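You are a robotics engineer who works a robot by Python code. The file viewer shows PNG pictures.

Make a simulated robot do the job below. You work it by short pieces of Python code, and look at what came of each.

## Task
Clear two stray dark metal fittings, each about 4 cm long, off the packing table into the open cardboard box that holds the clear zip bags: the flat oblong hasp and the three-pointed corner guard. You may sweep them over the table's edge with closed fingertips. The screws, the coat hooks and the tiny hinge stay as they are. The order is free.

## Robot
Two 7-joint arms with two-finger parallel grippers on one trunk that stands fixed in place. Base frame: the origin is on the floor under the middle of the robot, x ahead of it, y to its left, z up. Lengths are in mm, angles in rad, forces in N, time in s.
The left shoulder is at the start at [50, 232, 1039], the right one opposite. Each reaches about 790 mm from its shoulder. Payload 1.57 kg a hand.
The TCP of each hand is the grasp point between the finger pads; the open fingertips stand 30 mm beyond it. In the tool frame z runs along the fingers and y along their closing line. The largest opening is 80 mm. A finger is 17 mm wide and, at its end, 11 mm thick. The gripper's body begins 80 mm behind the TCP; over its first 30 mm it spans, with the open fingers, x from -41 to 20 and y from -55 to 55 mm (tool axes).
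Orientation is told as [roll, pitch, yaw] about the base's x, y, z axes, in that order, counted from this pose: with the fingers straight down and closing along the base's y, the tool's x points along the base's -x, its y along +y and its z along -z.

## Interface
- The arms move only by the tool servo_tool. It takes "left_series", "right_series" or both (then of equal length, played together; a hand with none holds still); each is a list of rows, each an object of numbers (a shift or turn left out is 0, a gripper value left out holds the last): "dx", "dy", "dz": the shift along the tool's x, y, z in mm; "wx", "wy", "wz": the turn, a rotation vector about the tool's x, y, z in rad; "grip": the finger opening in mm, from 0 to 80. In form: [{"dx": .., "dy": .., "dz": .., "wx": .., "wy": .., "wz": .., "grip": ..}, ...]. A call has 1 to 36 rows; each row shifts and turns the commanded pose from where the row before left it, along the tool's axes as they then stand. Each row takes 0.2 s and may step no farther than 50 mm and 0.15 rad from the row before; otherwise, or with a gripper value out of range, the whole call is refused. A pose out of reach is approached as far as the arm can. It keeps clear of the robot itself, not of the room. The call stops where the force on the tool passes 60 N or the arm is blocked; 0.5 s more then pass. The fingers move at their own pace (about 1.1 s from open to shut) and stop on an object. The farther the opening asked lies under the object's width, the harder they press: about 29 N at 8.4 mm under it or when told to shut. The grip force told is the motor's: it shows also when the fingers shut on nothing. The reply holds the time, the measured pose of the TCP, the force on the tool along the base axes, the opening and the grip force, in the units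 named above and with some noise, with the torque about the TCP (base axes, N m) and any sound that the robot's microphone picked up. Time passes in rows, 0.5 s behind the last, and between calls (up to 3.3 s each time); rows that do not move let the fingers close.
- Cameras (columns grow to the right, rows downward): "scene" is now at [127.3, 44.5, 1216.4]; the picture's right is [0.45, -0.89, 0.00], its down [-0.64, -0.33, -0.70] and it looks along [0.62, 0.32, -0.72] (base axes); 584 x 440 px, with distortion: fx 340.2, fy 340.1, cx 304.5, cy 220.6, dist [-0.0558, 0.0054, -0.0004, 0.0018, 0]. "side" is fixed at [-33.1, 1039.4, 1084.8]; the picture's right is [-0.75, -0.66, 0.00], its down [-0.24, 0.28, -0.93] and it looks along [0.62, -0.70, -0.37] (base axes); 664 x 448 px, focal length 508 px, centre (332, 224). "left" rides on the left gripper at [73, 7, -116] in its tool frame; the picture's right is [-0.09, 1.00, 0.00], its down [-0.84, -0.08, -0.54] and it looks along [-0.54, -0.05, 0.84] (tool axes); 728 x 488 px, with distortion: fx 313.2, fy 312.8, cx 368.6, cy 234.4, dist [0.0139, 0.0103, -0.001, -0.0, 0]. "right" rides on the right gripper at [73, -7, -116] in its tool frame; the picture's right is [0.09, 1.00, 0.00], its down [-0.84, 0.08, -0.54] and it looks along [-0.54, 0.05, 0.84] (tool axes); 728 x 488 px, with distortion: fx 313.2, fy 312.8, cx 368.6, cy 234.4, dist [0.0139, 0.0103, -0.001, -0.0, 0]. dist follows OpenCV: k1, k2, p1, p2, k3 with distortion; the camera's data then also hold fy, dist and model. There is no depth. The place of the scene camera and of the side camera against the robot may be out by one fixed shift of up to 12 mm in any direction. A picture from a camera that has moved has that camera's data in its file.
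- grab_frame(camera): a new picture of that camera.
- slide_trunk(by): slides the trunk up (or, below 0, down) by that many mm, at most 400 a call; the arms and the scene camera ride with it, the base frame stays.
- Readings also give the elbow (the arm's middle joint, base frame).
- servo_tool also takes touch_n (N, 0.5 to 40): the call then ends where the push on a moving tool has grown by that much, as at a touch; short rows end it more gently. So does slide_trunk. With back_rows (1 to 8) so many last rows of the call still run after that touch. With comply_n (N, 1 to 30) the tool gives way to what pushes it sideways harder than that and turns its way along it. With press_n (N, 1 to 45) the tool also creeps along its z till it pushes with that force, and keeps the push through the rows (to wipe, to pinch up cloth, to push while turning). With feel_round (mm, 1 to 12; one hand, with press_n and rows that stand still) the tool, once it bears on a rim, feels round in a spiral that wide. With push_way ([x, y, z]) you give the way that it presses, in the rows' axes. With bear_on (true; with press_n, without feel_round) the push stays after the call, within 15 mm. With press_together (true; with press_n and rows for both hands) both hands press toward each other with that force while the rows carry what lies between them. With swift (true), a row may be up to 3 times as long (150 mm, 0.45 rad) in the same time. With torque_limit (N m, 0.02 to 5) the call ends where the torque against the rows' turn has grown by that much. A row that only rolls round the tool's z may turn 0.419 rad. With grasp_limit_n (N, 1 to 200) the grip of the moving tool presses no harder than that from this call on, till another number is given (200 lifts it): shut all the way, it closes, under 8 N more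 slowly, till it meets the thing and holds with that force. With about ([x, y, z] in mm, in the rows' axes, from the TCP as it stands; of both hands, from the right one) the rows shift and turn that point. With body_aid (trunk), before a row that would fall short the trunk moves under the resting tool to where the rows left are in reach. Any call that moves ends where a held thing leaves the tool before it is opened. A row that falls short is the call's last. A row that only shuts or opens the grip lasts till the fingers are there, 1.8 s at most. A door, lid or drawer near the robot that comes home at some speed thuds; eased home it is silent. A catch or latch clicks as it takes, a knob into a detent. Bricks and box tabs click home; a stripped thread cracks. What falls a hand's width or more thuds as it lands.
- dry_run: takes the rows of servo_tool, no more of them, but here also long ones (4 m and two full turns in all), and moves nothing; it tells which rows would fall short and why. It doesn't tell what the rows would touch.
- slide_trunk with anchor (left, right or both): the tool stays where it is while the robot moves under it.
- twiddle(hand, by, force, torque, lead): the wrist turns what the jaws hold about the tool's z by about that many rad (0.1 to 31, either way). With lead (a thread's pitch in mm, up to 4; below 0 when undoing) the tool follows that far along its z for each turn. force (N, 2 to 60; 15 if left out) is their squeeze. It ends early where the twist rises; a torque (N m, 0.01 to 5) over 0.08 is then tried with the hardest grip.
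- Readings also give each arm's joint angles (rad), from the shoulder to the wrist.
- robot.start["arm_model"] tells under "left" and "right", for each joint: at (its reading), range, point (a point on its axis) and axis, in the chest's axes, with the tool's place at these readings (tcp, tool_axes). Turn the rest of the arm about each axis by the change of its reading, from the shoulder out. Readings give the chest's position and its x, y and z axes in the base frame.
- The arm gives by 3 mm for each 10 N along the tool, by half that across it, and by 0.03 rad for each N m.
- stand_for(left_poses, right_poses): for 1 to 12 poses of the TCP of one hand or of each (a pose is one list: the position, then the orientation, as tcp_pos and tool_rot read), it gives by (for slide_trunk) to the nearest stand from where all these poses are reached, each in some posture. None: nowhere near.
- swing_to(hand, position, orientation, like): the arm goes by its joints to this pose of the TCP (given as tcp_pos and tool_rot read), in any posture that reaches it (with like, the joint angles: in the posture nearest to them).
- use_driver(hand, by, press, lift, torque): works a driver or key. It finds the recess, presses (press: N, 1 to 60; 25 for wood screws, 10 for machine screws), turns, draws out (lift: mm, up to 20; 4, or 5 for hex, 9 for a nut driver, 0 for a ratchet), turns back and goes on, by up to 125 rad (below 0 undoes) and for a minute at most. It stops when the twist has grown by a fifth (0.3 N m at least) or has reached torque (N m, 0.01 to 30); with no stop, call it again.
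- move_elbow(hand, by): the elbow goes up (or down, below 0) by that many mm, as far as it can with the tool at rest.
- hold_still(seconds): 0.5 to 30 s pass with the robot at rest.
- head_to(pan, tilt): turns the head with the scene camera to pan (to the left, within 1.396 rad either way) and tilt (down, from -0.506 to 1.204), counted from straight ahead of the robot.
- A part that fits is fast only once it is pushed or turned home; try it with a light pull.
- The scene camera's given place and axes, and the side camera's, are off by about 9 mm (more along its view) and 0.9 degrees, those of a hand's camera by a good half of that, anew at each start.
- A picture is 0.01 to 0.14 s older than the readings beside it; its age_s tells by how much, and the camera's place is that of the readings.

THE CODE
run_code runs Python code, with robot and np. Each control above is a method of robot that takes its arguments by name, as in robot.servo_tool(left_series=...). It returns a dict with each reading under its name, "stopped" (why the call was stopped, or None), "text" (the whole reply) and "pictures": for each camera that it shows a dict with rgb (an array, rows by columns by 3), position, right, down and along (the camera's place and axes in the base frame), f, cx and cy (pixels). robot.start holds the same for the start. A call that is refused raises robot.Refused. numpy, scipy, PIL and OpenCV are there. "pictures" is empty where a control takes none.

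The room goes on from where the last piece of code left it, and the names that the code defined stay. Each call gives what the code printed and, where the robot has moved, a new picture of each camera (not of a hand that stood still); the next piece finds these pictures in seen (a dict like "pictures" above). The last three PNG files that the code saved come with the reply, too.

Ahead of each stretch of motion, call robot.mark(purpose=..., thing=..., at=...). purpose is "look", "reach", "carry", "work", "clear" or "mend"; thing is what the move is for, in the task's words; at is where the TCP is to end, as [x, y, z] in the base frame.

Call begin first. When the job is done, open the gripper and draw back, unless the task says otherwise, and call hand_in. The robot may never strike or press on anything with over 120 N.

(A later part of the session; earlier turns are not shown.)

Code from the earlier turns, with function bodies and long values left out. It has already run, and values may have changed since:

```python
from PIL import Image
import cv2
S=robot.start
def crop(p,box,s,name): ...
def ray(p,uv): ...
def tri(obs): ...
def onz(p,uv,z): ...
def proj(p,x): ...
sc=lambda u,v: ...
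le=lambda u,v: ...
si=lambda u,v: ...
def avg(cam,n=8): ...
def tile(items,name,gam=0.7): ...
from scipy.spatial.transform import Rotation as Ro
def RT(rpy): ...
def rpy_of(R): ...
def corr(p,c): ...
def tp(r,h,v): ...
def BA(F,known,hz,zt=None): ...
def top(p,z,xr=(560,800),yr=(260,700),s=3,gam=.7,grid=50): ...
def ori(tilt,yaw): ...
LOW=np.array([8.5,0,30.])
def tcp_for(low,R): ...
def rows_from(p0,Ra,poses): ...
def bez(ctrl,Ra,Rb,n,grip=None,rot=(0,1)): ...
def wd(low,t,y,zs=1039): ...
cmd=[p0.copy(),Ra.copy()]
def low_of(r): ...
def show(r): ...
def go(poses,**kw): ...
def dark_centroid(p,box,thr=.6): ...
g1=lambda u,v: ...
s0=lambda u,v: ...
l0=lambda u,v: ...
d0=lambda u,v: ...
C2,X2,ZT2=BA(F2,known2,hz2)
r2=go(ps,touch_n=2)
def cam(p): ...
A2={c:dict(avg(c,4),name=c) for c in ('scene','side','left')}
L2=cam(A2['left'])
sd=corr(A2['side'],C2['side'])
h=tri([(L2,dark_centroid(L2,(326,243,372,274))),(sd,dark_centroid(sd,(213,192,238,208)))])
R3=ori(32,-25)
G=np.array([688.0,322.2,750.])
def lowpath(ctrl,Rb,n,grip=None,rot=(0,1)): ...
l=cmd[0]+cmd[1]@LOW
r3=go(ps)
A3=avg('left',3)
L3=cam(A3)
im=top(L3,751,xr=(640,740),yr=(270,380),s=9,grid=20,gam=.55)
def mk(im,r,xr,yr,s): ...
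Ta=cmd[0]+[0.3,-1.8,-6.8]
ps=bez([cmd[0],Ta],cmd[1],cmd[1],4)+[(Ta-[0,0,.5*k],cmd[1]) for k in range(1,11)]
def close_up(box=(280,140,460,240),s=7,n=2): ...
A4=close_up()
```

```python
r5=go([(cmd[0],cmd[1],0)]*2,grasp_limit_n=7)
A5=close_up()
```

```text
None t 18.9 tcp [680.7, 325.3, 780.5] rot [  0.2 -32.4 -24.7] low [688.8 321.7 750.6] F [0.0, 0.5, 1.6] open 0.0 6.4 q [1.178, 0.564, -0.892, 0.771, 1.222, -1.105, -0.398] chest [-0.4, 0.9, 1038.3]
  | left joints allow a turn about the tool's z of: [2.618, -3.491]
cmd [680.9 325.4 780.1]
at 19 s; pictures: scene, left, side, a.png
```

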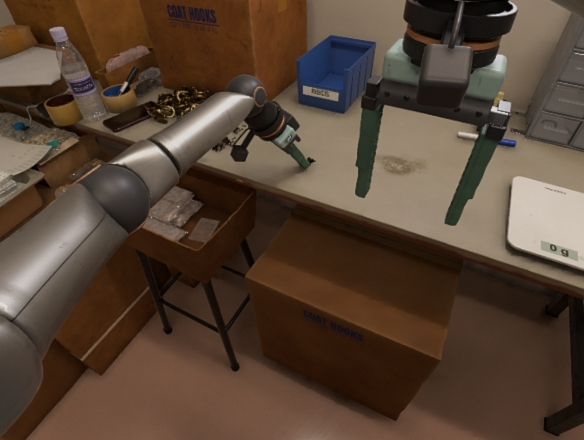

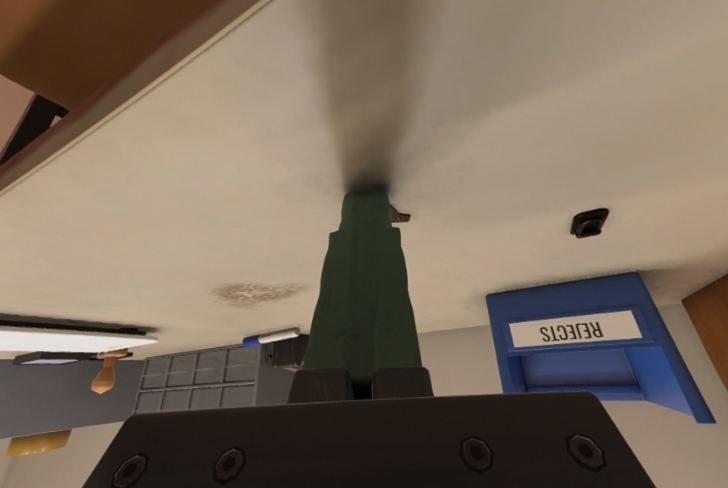

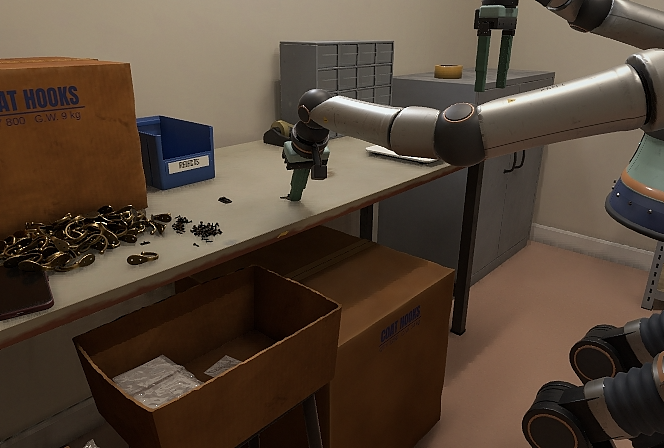

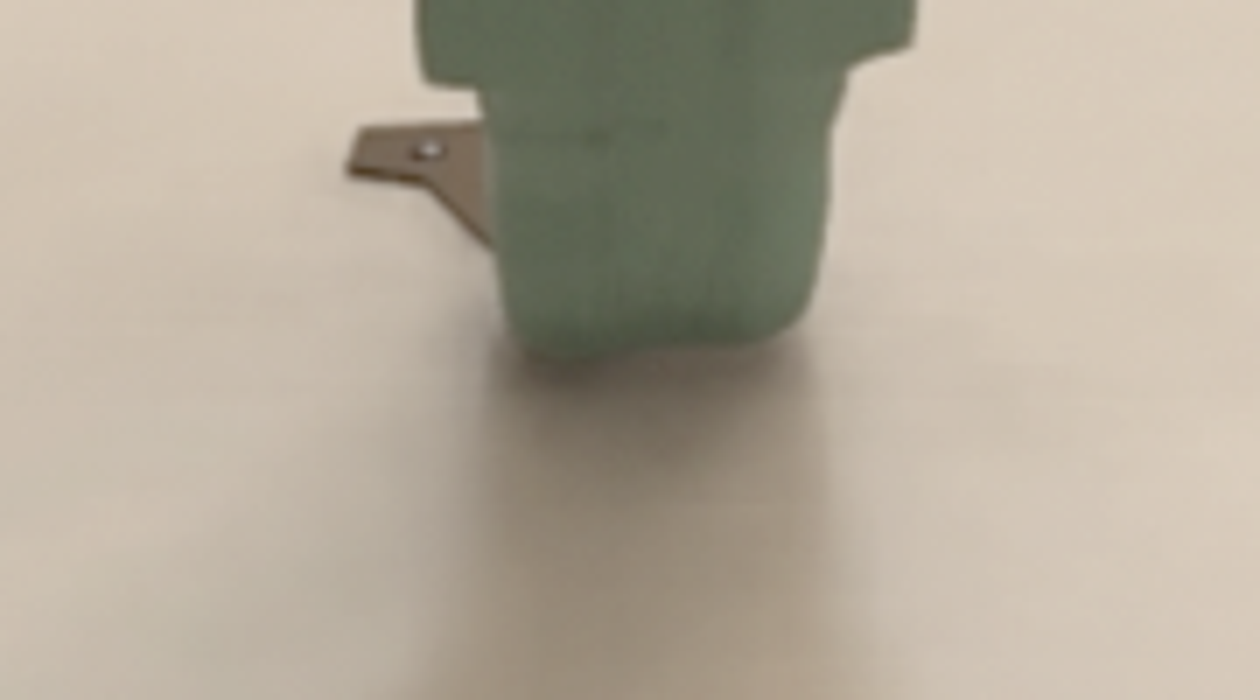

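```python
L5=cam(A5);L4=cam(A4)
u4=lambda u,v:(280+(1259.5-u)/7-.5,140+(699.5-v)/7-.5)
out4=[(668,560),(588,512),(553,297),(483,267),(527,227),(690,252),(797,243),(733,362),(807,408),(716,428)]
O4=np.array([onz(L4,u4(*q),751.3)[:2] for q in out4]);print(O4)
fin4=np.array([onz(L4,u4(695,402),751.3)[:2],onz(L4,u4(724,190),757.5)[:2]]);print('fin',fin4,onz(L4,u4(691,323),757.5))
a=np.array([onz(L4,u4(*q),751.3)[:2] for q in [(553,297),(483,267),(527,227),(574,271)]])
b=np.array([onz(L5,u4(*q),751.3)[:2] for q in [(426,175),(347,166),(361,128),(429,150)]])
e=onz(L5,u4(492,238),751.3)[:2];print(a,b,e)
an=lambda v:np.degrees(np.arctan2(v[1],v[0]))
da=an(b[0]-e)-an(O4[2]-O4[1]);print('turn',da)
Rz=lambda d:np.array([[np.cos(np.radians(d)),-np.sin(np.radians(d))],[np.sin(np.radians(d)),np.cos(np.radians(d))]])
O5=(O4-a.mean(0))@Rz(da).T+b.mean(0);fin5=(fin4-a.mean(0))@Rz(da).T+b.mean(0);print(O5.round(1),fin5.round(1))
m=cv2.moments(O5.astype('f4'));print('com',m['m10']/m['m00'],m['m01']/m['m00'])
ims=[]
for p in (L5,corr(avg('side',3),C2['side']),corr(avg('scene',3),C2['scene'])):
    im=top(p,751.3,xr=(670,760),yr=(280,360),s=8,grid=20,gam=.55)
    cv2.polylines(im,[np.array([[(360-q[1])*8,(760-q[0])*8] for q in O5],np.int32)],True,(255,0,0),1);ims.append(im)
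Image.fromarray(np.hstack(ims)).save('c.png')
Image.fromarray(top(L5,751.5,xr=(760,850),yr=(380,470),s=8,grid=10,gam=.55)).save('b.png')
tile([(A2['side'],(240,95,360,225),7),(A5,(560,195,620,250),12)],'a.png',.5)
```

```text
[[668.2 330.7]
 [674.9 332.6]
 [698.8 322.9]
 [705.5 325.4]
 [709.  319.9]
 [698.8 311.3]
 [695.5 303.8]
 [684.3 316.3]
 [677.  315. ]
 [678.3 321.3]]
fin [[681.6 320.9]
 [695.9 309.8]] [681.7 320.9 757.5]
[[698.8 322.9]
 [705.5 325.4]
 [709.  319.9]
 [701.2 319.9]] [[721.8 322.5]
 [727.  327.4]
 [732.7 323.8]
 [725.7 320.5]] [709.6 322.4]
turn 22.559781690521763
[[690.8 318. ]
 [696.2 322.3]
 [722.  322.5]
 [727.2 327.4]
 [732.6 323.6]
 [726.5 311.8]
 [726.3 303.6]
 [711.2 310.8]
 [704.9 306.8]
 [703.7 313.2]] [[706.9 314.1]
 [724.4 309.3]]
com 714.5711616855918 316.3653070205621
at 19 s; pictures: c.png, b.png, a.png
```

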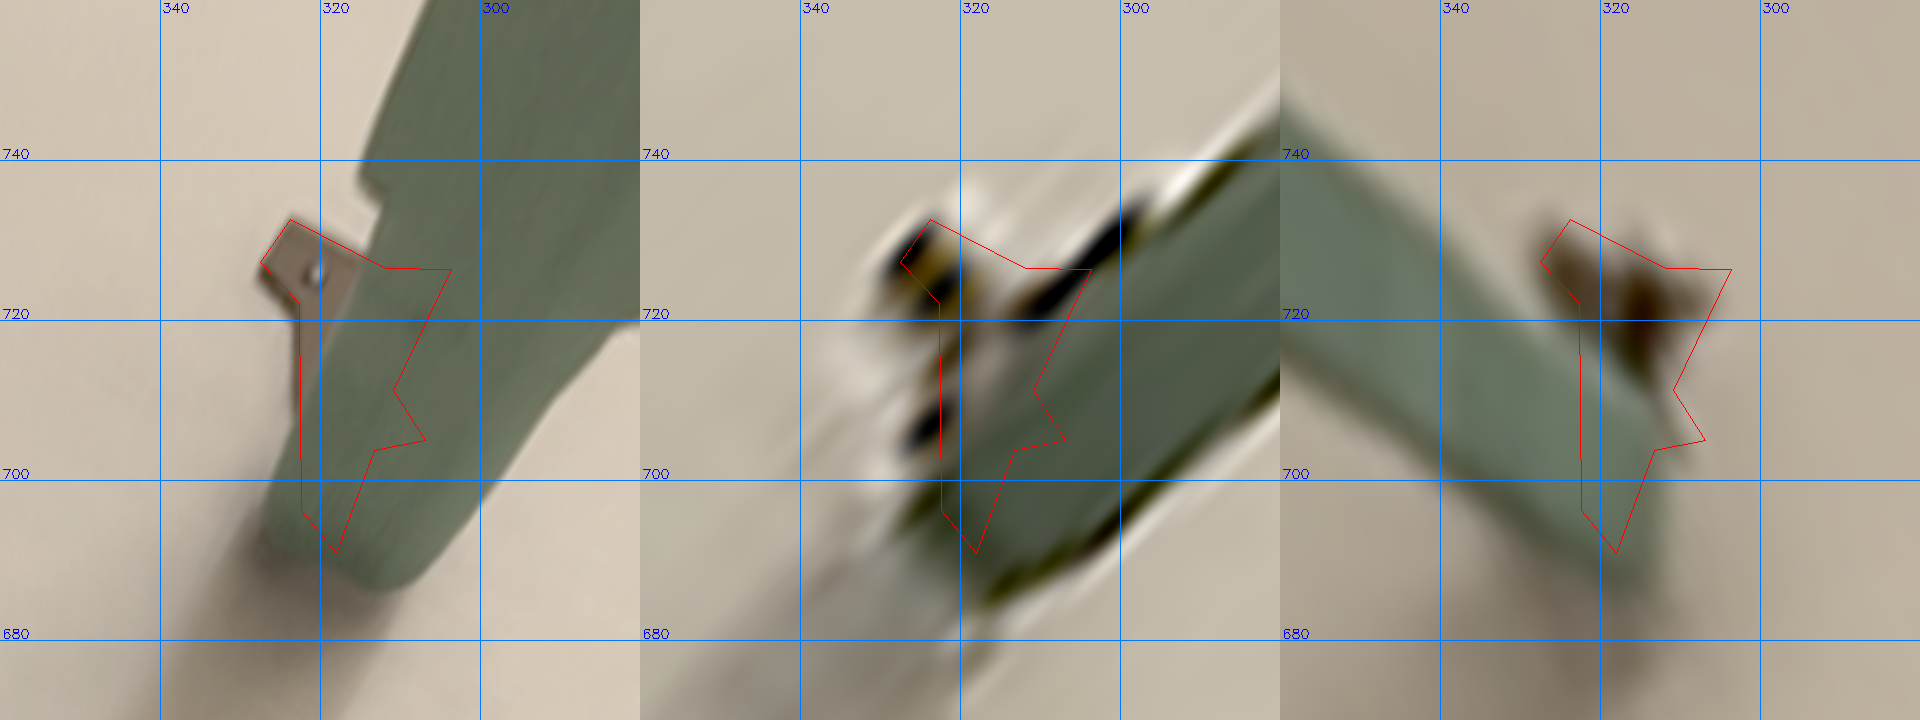

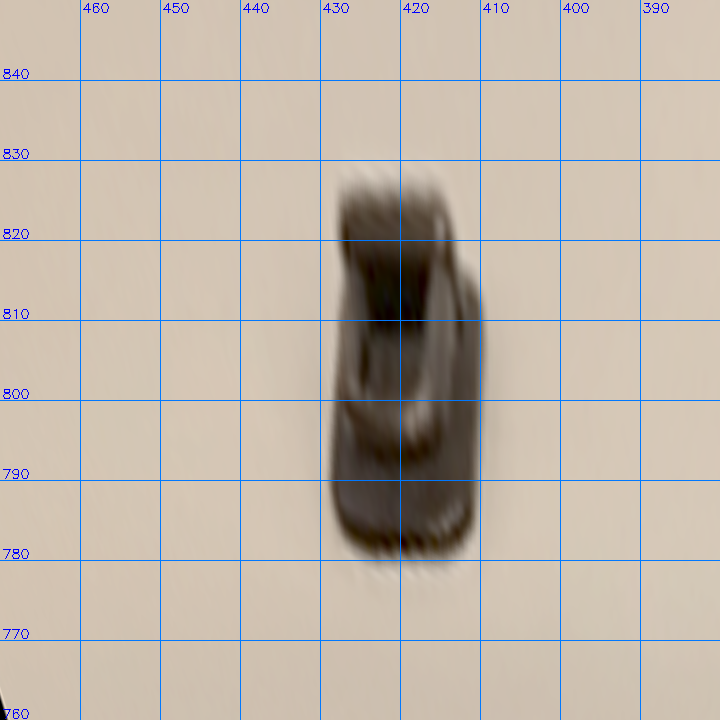

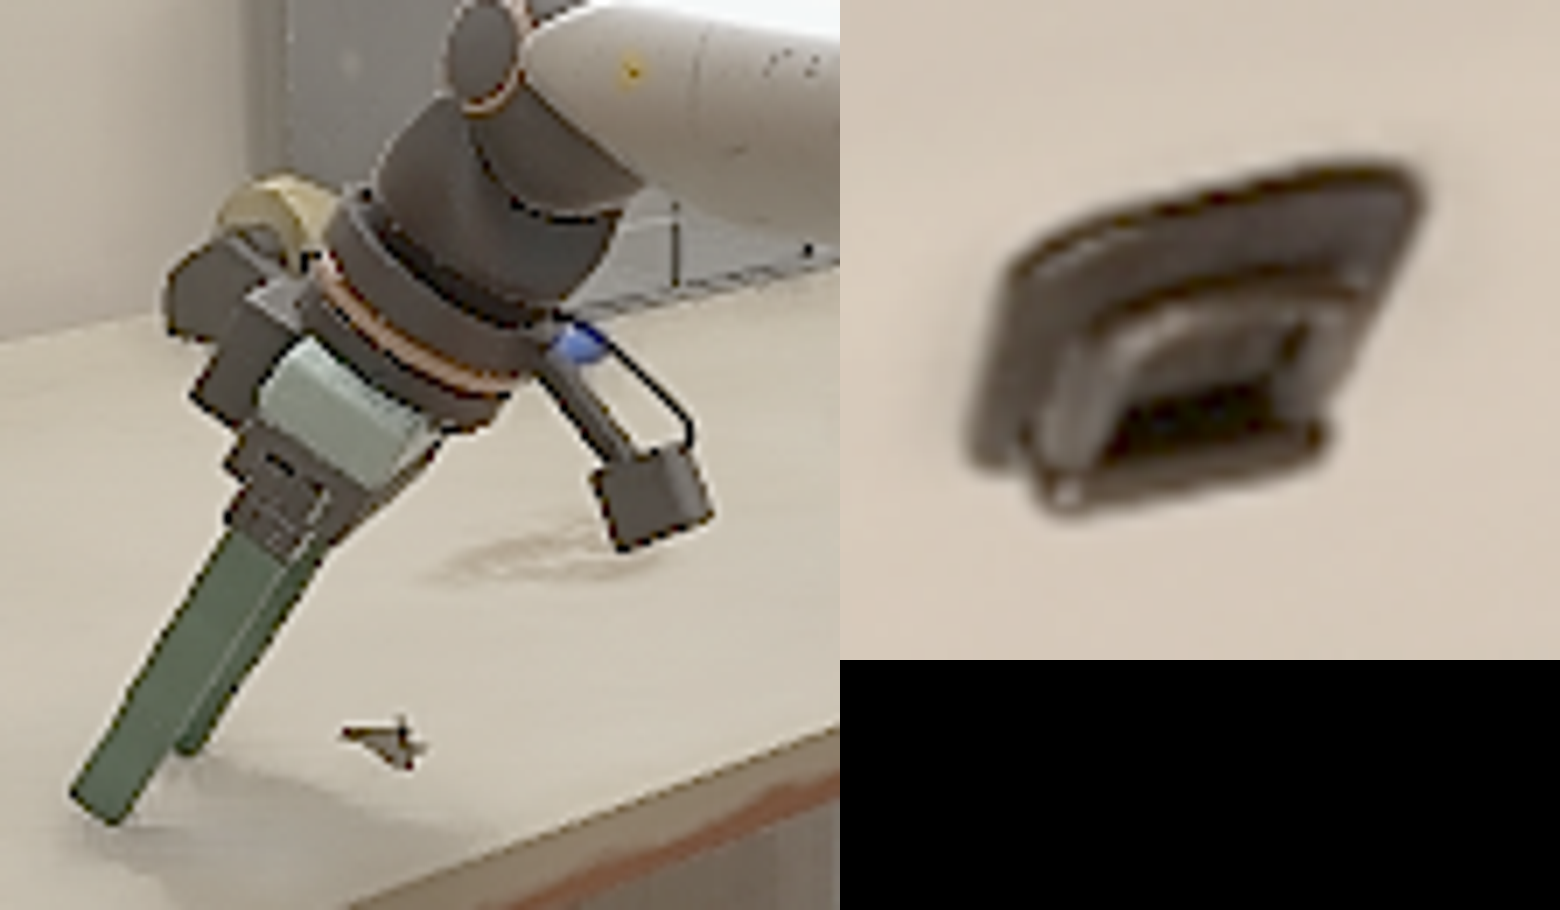

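```python
R6=ori(46,-35);H=np.array([722,303,778.])
robot.mark(purpose='mend',thing='three-pointed corner guard',at=tcp_for((729,297,750),ori(50,-40)).tolist())
l=cmd[0]+cmd[1]@LOW
r6=go(lowpath([l+[0,0,26],H],R6,8,rot=(.1,1)))
r7=robot.slide_trunk(by=-150,anchor='left');show(r7)
cmd[0]=np.array(r7['left_tcp_pos']);cmd[1]=RT(r7['left_tool_rot'])
A7=avg('left',3);L7=cam(A7)
im=top(L7,751.3,xr=(670,760),yr=(270,360),s=8,grid=10,gam=.55)
cv2.polylines(im,[np.array([[(360-q[1])*8,(760-q[0])*8] for q in O5],np.int32)],True,(255,0,0),1);Image.fromarray(im).save('c.png')
```

```text
None t 21.0 tcp [709.3, 311.1, 805.6] rot [ -0.1 -45.8 -35. ] low [722.  302.1 778.6] F [0.5, 0.5, 0.8] open 0.0 6.3 q [1.201, 0.487, -0.735, 0.555, 1.422, -1.018, -0.855] chest [-0.3, 1.0, 1038.3]
  | left joints allow a turn about the tool's z of: [2.094, -3.84]
cmd [709.2 312.  805. ]
None t 23.8 tcp [709.0, 311.4, 805.6] rot [ -0.2 -45.9 -35. ] low [721.8 302.4 778.6] F [0.0, -1.0, -0.4] open 0.0 5.9 q [1.468, 0.518, -0.782, 0.611, 1.375, -1.25, -0.668] chest [0.4, 0.6, 889.5]
at 24 s; pictures: scene, right, left, side, c.png
```

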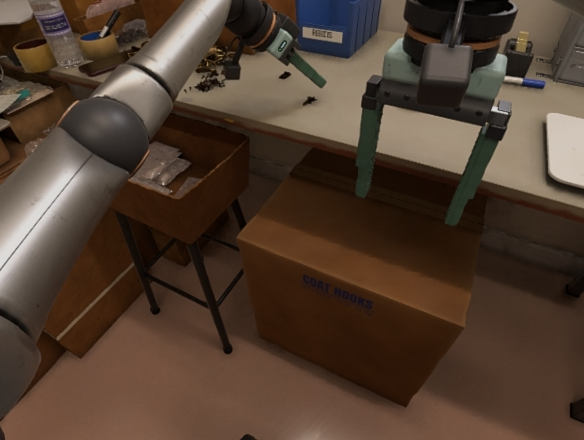

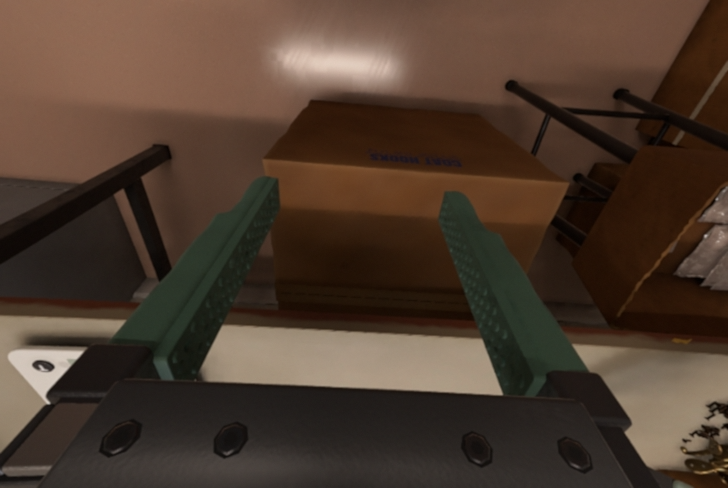

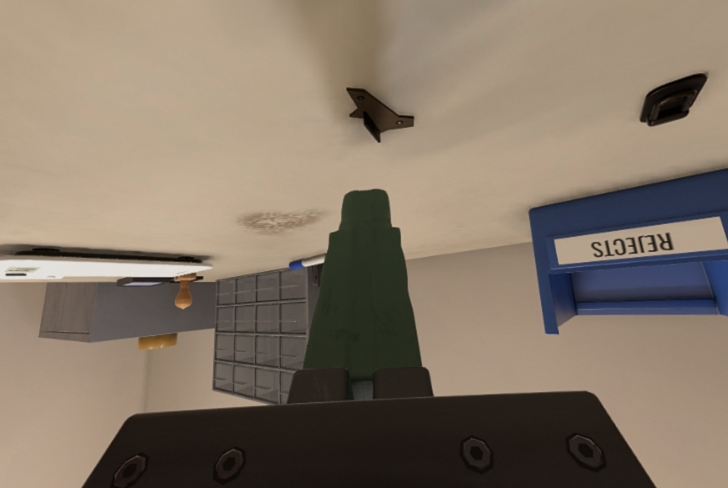

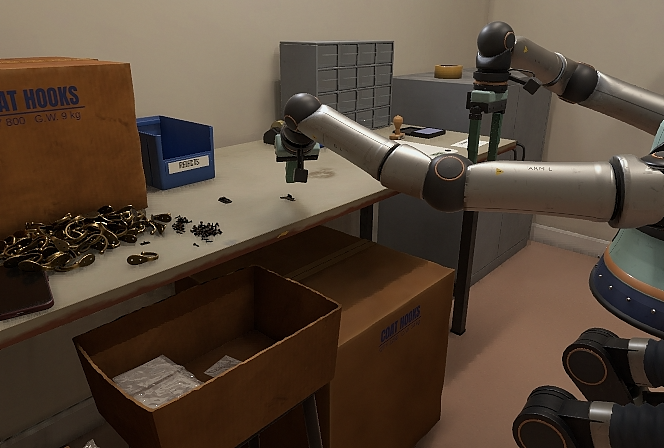

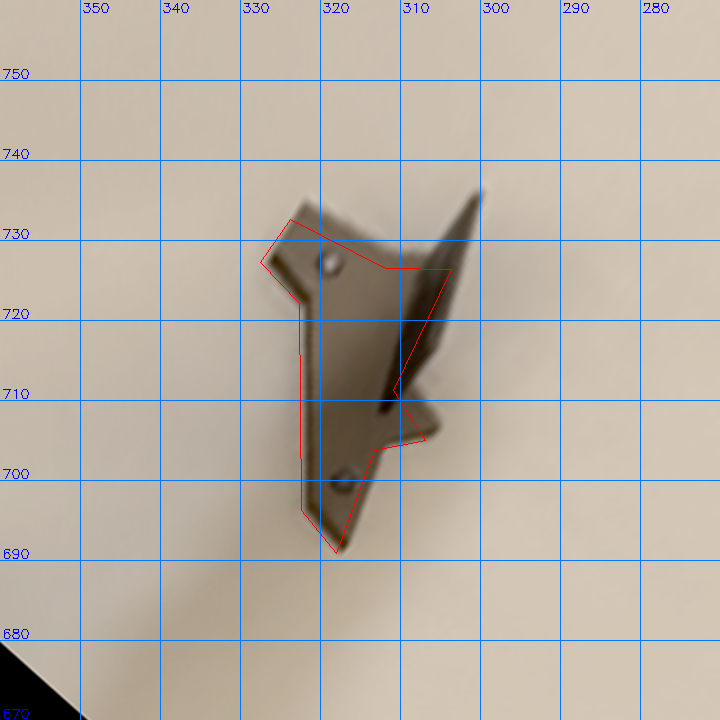

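```python
R8=ori(50,-40);B0=np.array([730.5,295.7,751.0])
robot.mark(purpose='reach',thing='three-pointed corner guard',at=tcp_for(B0,R8).tolist())
r8=go(lowpath([B0+[0,0,18],B0],R8,8,rot=(0,.8)),touch_n=3)
def rel(r,pt):
    R=RT(r['left_tool_rot']);t=R[:,1];n=np.array([-t[1],t[0],0]);d=np.array(pt)-low_of(r);return 'ahead %.1f lateral %.1f'%(d@n,d@t)
if not r8['stopped']:
    robot.mark(purpose='work',thing='three-pointed corner guard',at=tcp_for((590,530,751),R8).tolist())
    d=np.array([np.cos(np.radians(118)),np.sin(np.radians(118)),0])
    r9=go(lowpath([B0+50*d],ori(50,-41),12),touch_n=5)
A9=close_up((290,130,450,230))
```

```text
None t 25.7 tcp [717.1, 306.6, 776.5] rot [  0.2 -49.7 -40.5] low [730.4 295.4 750.6] F [0.6, 0.5, -0.5] open 0.0 6.2 q [1.436, 0.469, -0.714, 0.457, 1.452, -1.206, -0.911] chest [0.5, 0.6, 889.4]
  | left joints allow a turn about the tool's z of: [2.094, -3.84]
cmd [717.1 307.  776.8]
None t 28.8 tcp [694.1, 350.8, 775.3] rot [  0.2 -49.8 -41.4] low [707.3 339.4 749.4] F [1.0, -1.0, 0.9] open 0.0 6.6 q [1.4, 0.574, -0.67, 0.518, 1.48, -1.276, -0.965] chest [0.4, 0.6, 889.4]
  | left joints allow a turn about the tool's z of: [1.92, -3.84]
cmd [693.8 351.3 776.8]
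at 29 s; pictures: scene, left, side, a.png
```

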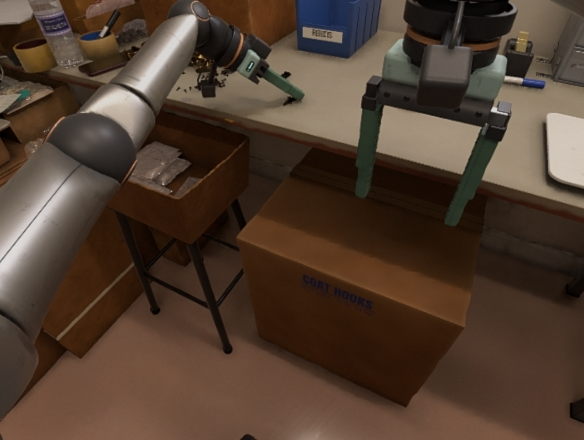

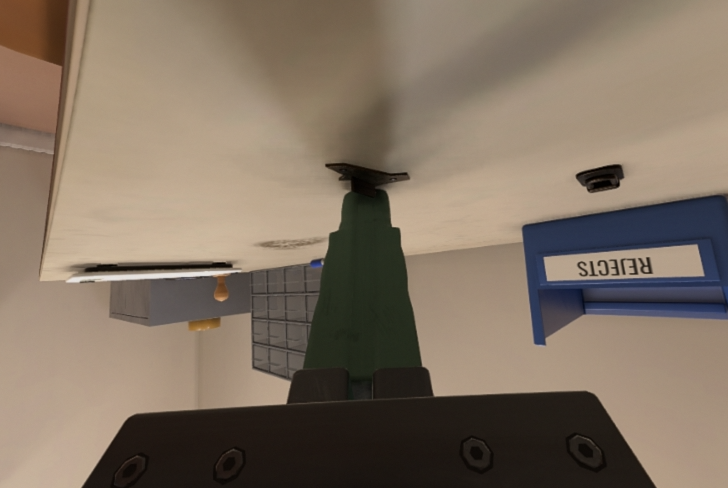

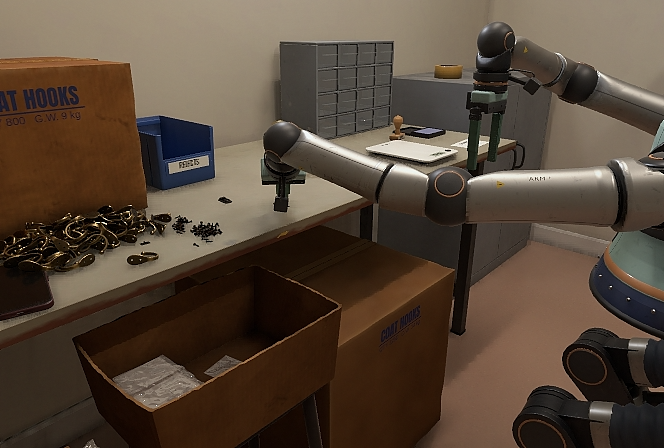

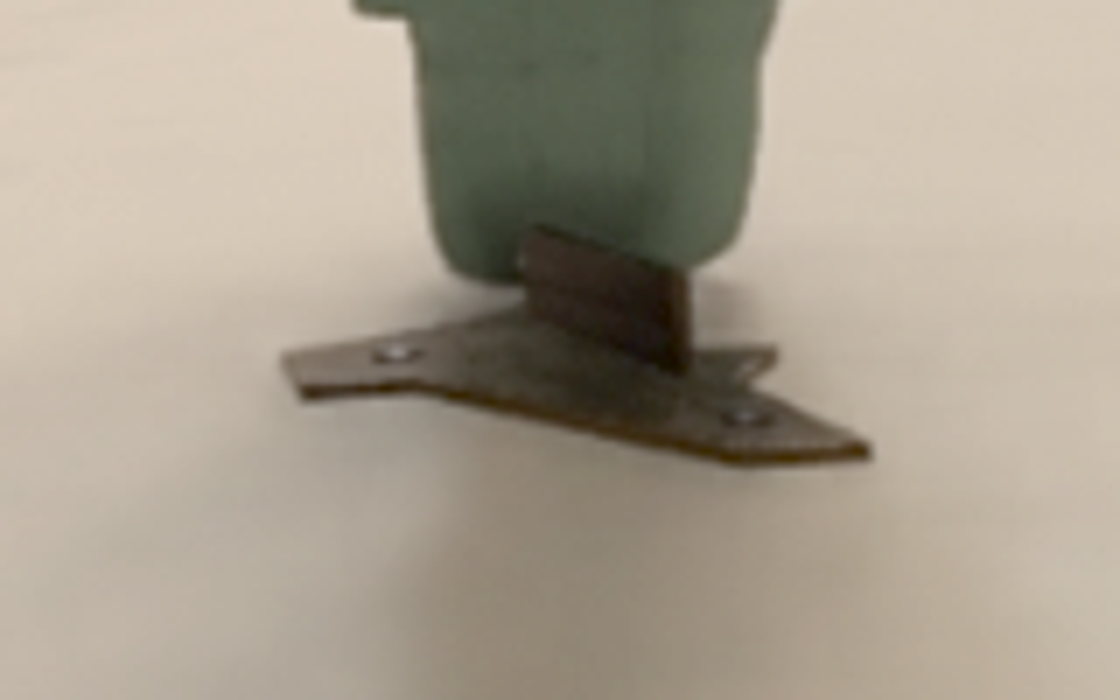

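```python
l=cmd[0]+cmd[1]@LOW
r10=go(lowpath([l+85*d+[0,0,.8]],ori(50,-41),18),touch_n=5)
A10=close_up((290,130,450,230))
```

```text
None t 33.3 tcp [654.1, 426.0, 776.5] rot [  0.3 -49.9 -41.4] low [667.3 414.6 750.7] F [0.1, 0.1, 1.5] open 0.0 6.5 q [1.367, 0.719, -0.604, 0.532, 1.518, -1.379, -1.072] chest [0.4, 0.5, 889.5]
  | left joints allow a turn about the tool's z of: [1.92, -4.014]
cmd [653.9 426.4 777.6]
at 33 s; pictures: scene, left, side, a.png
```

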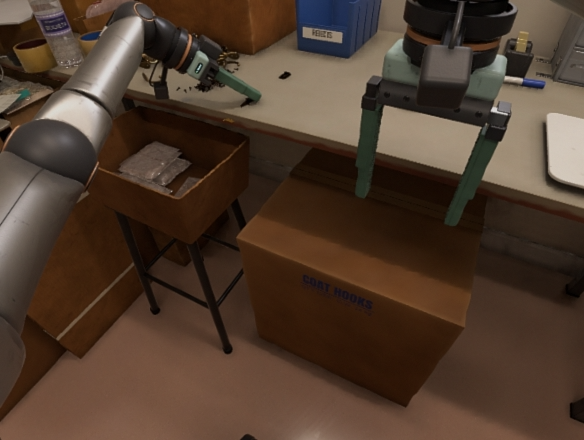

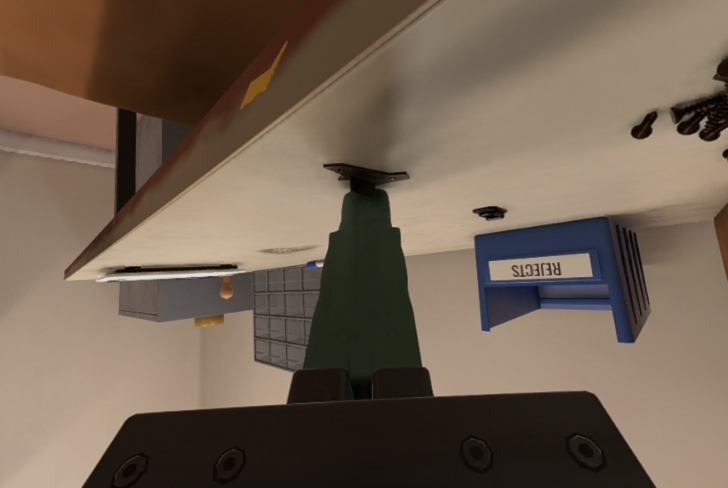

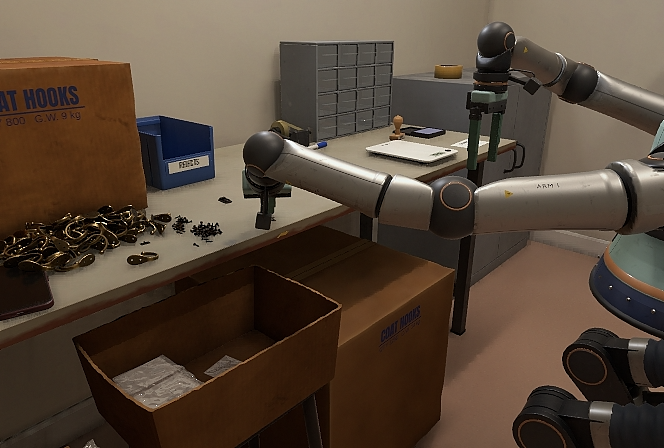

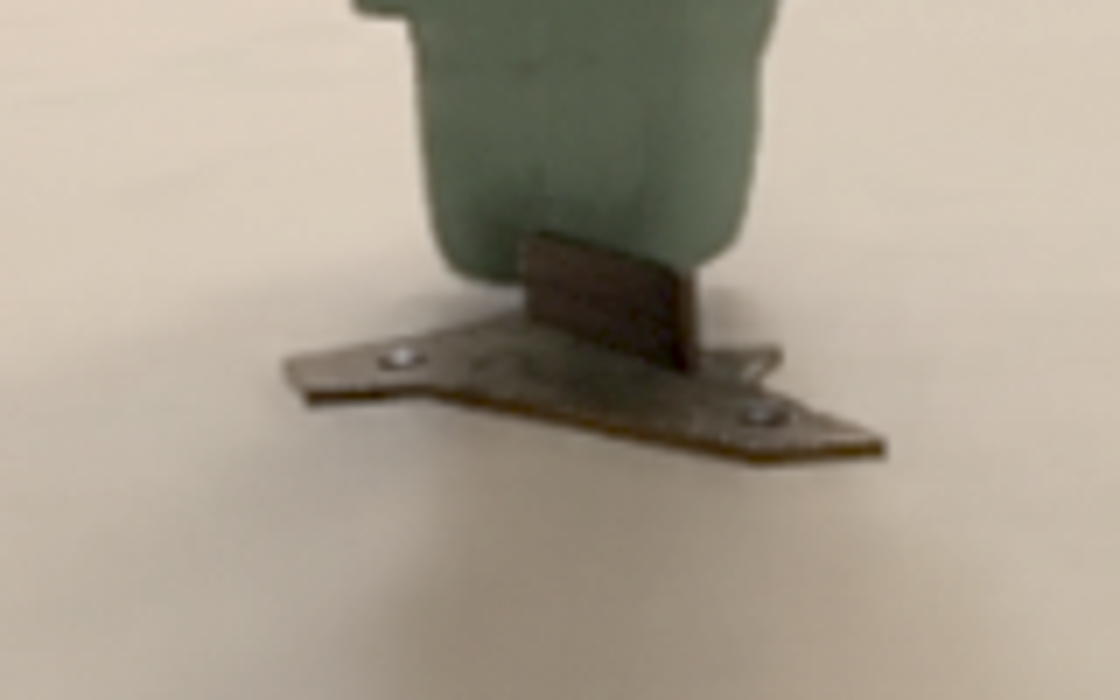

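```python
l=cmd[0]+cmd[1]@LOW
E=np.array([588,538,l[2]])
ps=lowpath([l+65*d,[617,514,l[2]],E],ori(50,-35),30,rot=(.05,1))
print([round(float(np.linalg.norm(p-210*R[:,2]-[50.4,232.6,889.5]))) for p,R,g in ps])
r11=go(ps,touch_n=6)
A11={c:dict(avg(c,3),name=c) for c in ('scene','side')}
tile([(A11['scene'],(85,95,265,235),5),(A11['side'],(90,280,330,420),4)],'b.png',.55)
```

```text
[568, 568, 568, 568, 568, 568, 568, 568, 568, 568, 568, 568, 568, 568, 569, 569, 569, 569, 569, 569, 569, 569, 568, 568, 568, 567, 566, 566, 566, 566]
None t 40.6 tcp [574.3, 548.2, 777.6] rot [  0.1 -49.8 -35.2] low [588.6 538.2 751.7] F [-0.2, -0.2, -0.3] open 0.0 6.7 q [1.288, 0.986, -0.569, 0.572, 1.625, -1.459, -1.145] chest [0.5, 0.6, 889.3]
  | left joints allow a turn about the tool's z of: [1.745, -4.014]
  | heard: thud
cmd [573.7 548.  777.6]
at 41 s; pictures: scene, left, side, b.png
```

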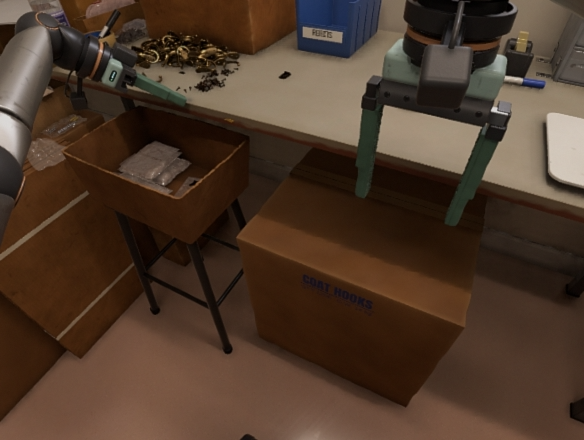

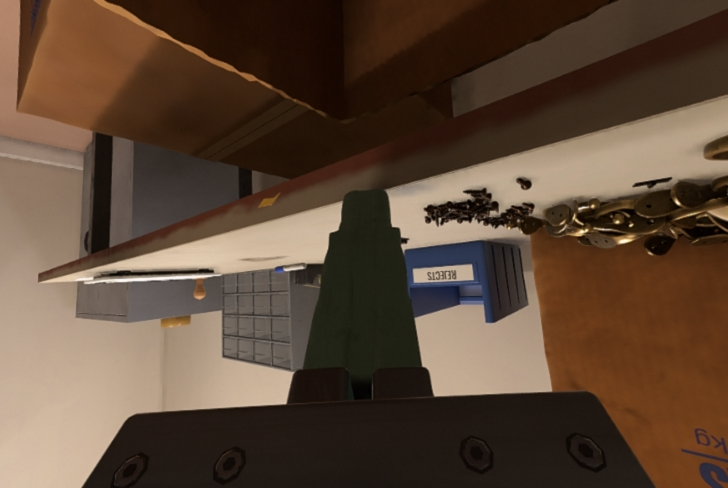

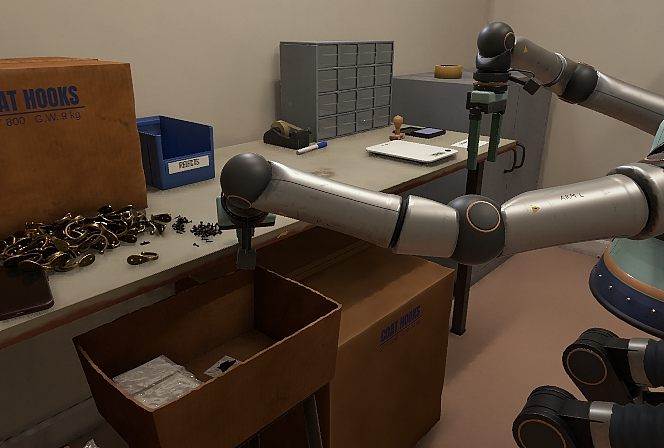

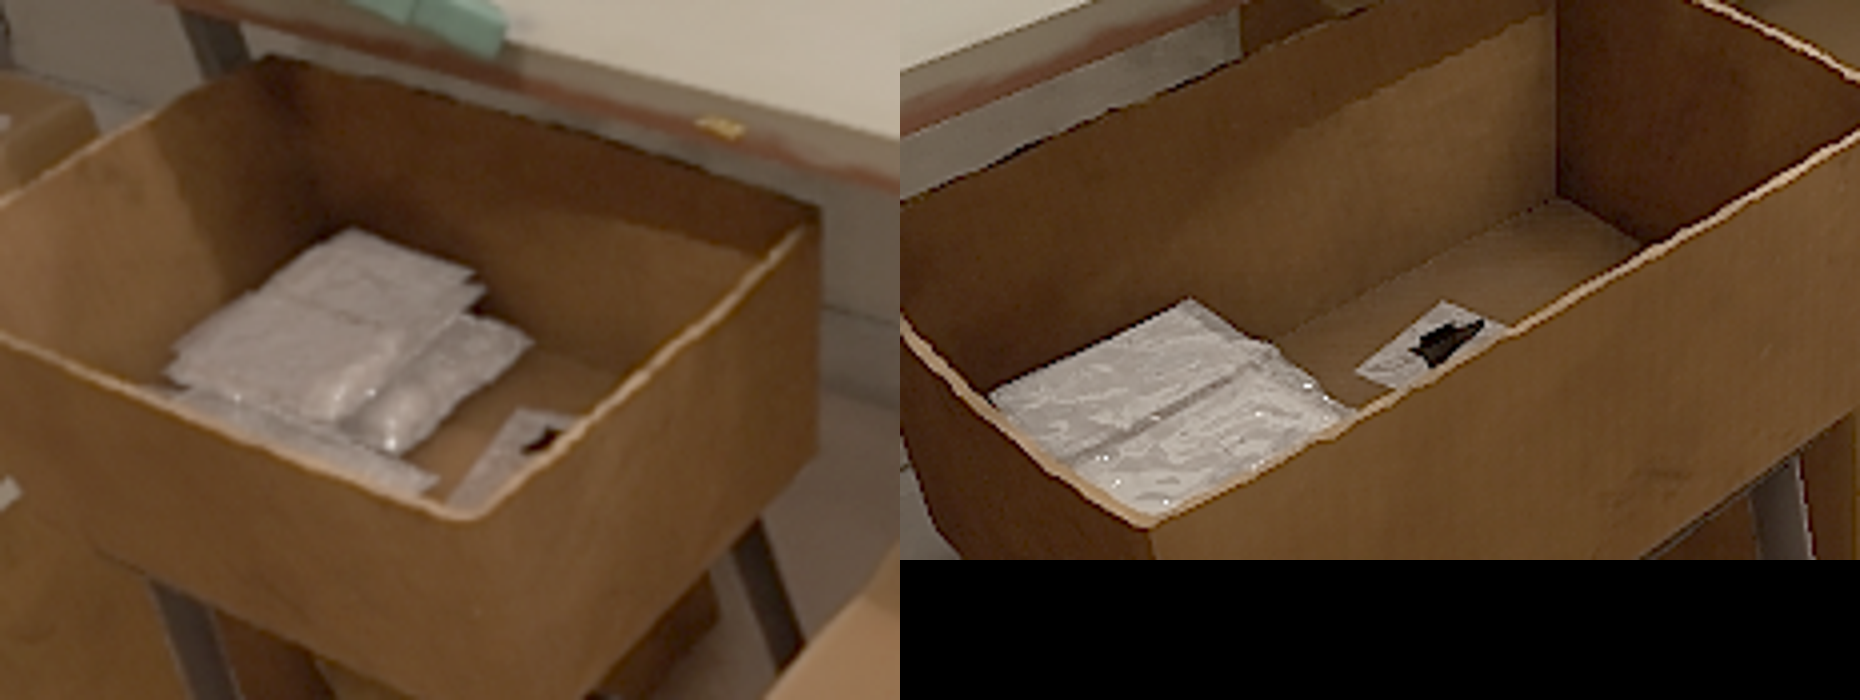

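```python
sd=corr(A2['side'],C2['side']);Rr=RT(r2['left_tool_rot']);pr=np.array(r2['left_tcp_pos'])
def ontool(u,v,y):
    o,w=ray(sd,(240+u/7-.5,95+v/7-.5));o=Rr.T@(o-pr);w=Rr.T@w;return (o+w*(y-o[1])/w[1]).round(1)
for n,u,v,y in [('tip low',113,826,31),('tip hi',70,795,33),('cam front top',591,470,19),('cam front low',620,552,19),('cam back low',697,528,21),('cam back low far',714,516,-4),('cam back top',672,450,21),('body',190,395,25),('body',190,395,15),('body2',245,293,20),('flange',324,235,15),('flange',555,350,-15)]:print(n,ontool(u,v,y))
am=S['arm_model']['left'];pt=np.array(am['point']);ax=np.array(am['axis'])
for q in (.035,.1,.2,.3,.4,.5):
    w=pt[3]+Ro.from_rotvec(ax[3]*(q-am['at'][3])).apply(pt[5]-pt[3]);print(q,np.linalg.norm(w-pt[1]).round(1))
def wdist(low,R): return round(float(np.linalg.norm(tcp_for(low,R)-210*R[:,2]-[50.4,232.6,889.5])),1)
for t in (54,56,58,60,62):
    print(t,[wdist((x,420,755),ori(t,y)) for x,y in((795,8),(798,0),(798,8),(803,12),(815,14))])
Image.fromarray(top(L7,751.5,xr=(760,850),yr=(380,470),s=8,grid=10,gam=.5)).save('b.png')
tile([(A7,(630,65,720,135),11)],'a.png',.45);Image.open('a.png').rotate(180).save('a.png')
```

```text
tip low [ 8.  31.  31.1]
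tip hi [-6.6 33.  29.9]
cam front top [  63.1   19.  -132.7]
cam front low [  81.7   19.  -118.6]
cam back low [  95.    21.  -137.4]
cam back low far [  96.1   -4.  -134.3]
cam back top [  78.    21.  -150.9]
body [-36.9  25.  -86.2]
body [-38.7  15.  -82.1]
body2 [ -39.3   20.  -117.1]
flange [ -30.2   15.  -141.4]
flange [  34.5  -15.  -142.8]
0.035 580.2
0.1 580.8
0.2 580.6
0.3 579.0
0.4 575.9
0.5 571.4
54 [580.2, 589.2, 583.1, 586.7, 598.2]
56 [575.1, 584.3, 578.0, 581.6, 593.1]
58 [570.3, 579.7, 573.2, 576.7, 588.2]
60 [565.8, 575.4, 568.7, 572.2, 583.7]
62 [561.7, 571.5, 564.6, 568.0, 579.5]
at 41 s; pictures: b.png, a.png
```

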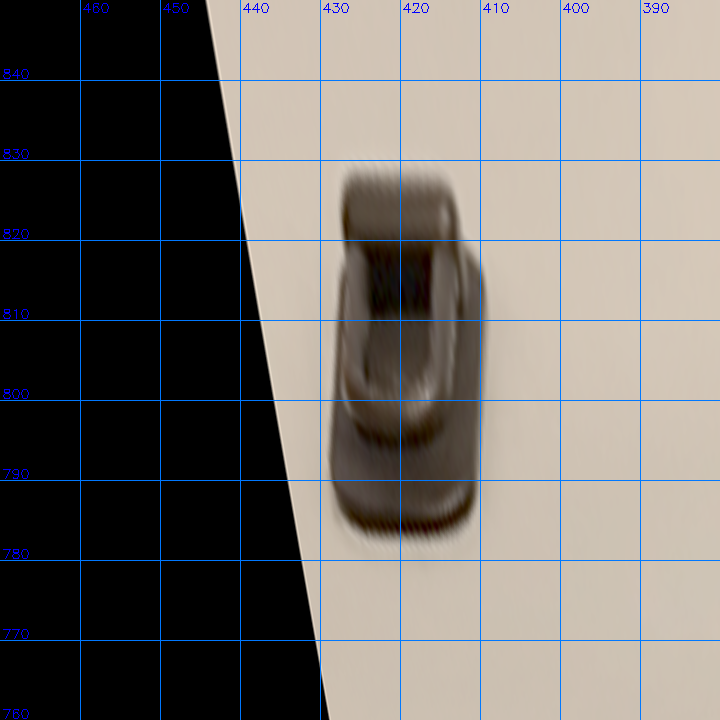

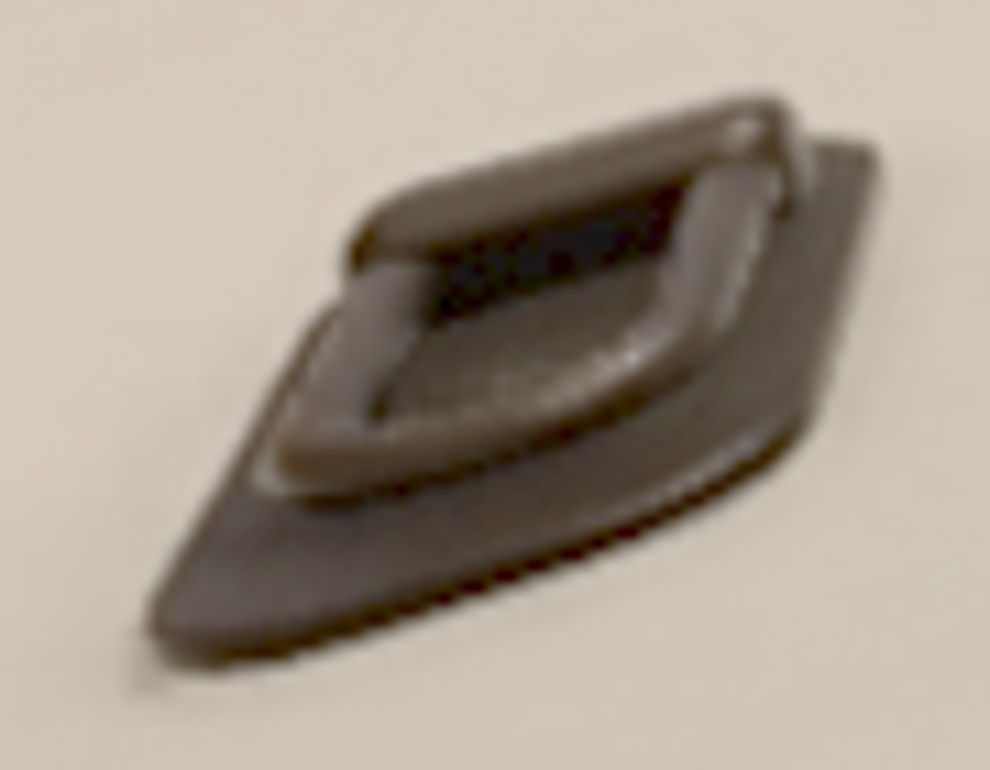

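```python
R12=ori(58.5,8);HP=np.array([800,419.5,755.])
robot.mark(purpose='reach',thing='flat oblong hasp',at=tcp_for(HP,R12).tolist())
l=cmd[0]+cmd[1]@LOW
ps=lowpath([l+[5,-20,55],HP+[-50,15,50],HP+[0,0,11]],R12,17,rot=(0,.85))
print([round(float(np.linalg.norm(p-210*R[:,2]-[50.4,232.6,889.5]))) for p,R,g in ps])
print([(p+R@[96,7,-136]).round().tolist() for p,R,g in ps][::2])
r12=go(ps)
A12=close_up((310,140,420,220),10,3)
sd=corr(avg('side',3),C2['side']);scn=corr(avg('scene',3),C2['scene'])
tile([(sd,(200,140,330,230),8),(scn,(260,40,310,90),12)],'b.png',.6)
```

```text
[564, 558, 551, 544, 537, 530, 526, 523, 524, 527, 532, 539, 548, 559, 567, 572, 574]
[[441.0, 647.0, 794.0], [441.0, 628.0, 806.0], [454.0, 593.0, 817.0], [479.0, 548.0, 820.0], [511.0, 498.0, 816.0], [548.0, 450.0, 807.0], [583.0, 412.0, 794.0], [606.0, 403.0, 784.0], [614.0, 400.0, 778.0]]
None t 44.2 tcp [780.2, 414.2, 787.4] rot [ -0.2 -58.4   7.8] low [801.1 416.9 764.4] F [-0.4, -0.3, 0.8] open 0.0 6.4 q [1.436, 0.426, -0.773, 0.415, 0.822, -0.71, 0.017] chest [0.5, 0.6, 889.3]
  | left joints allow a turn about the tool's z of: [3.142, -3.142]
cmd [779.1 416.6 788.9]
at 44 s; pictures: scene, left, side, a.png, b.png
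```

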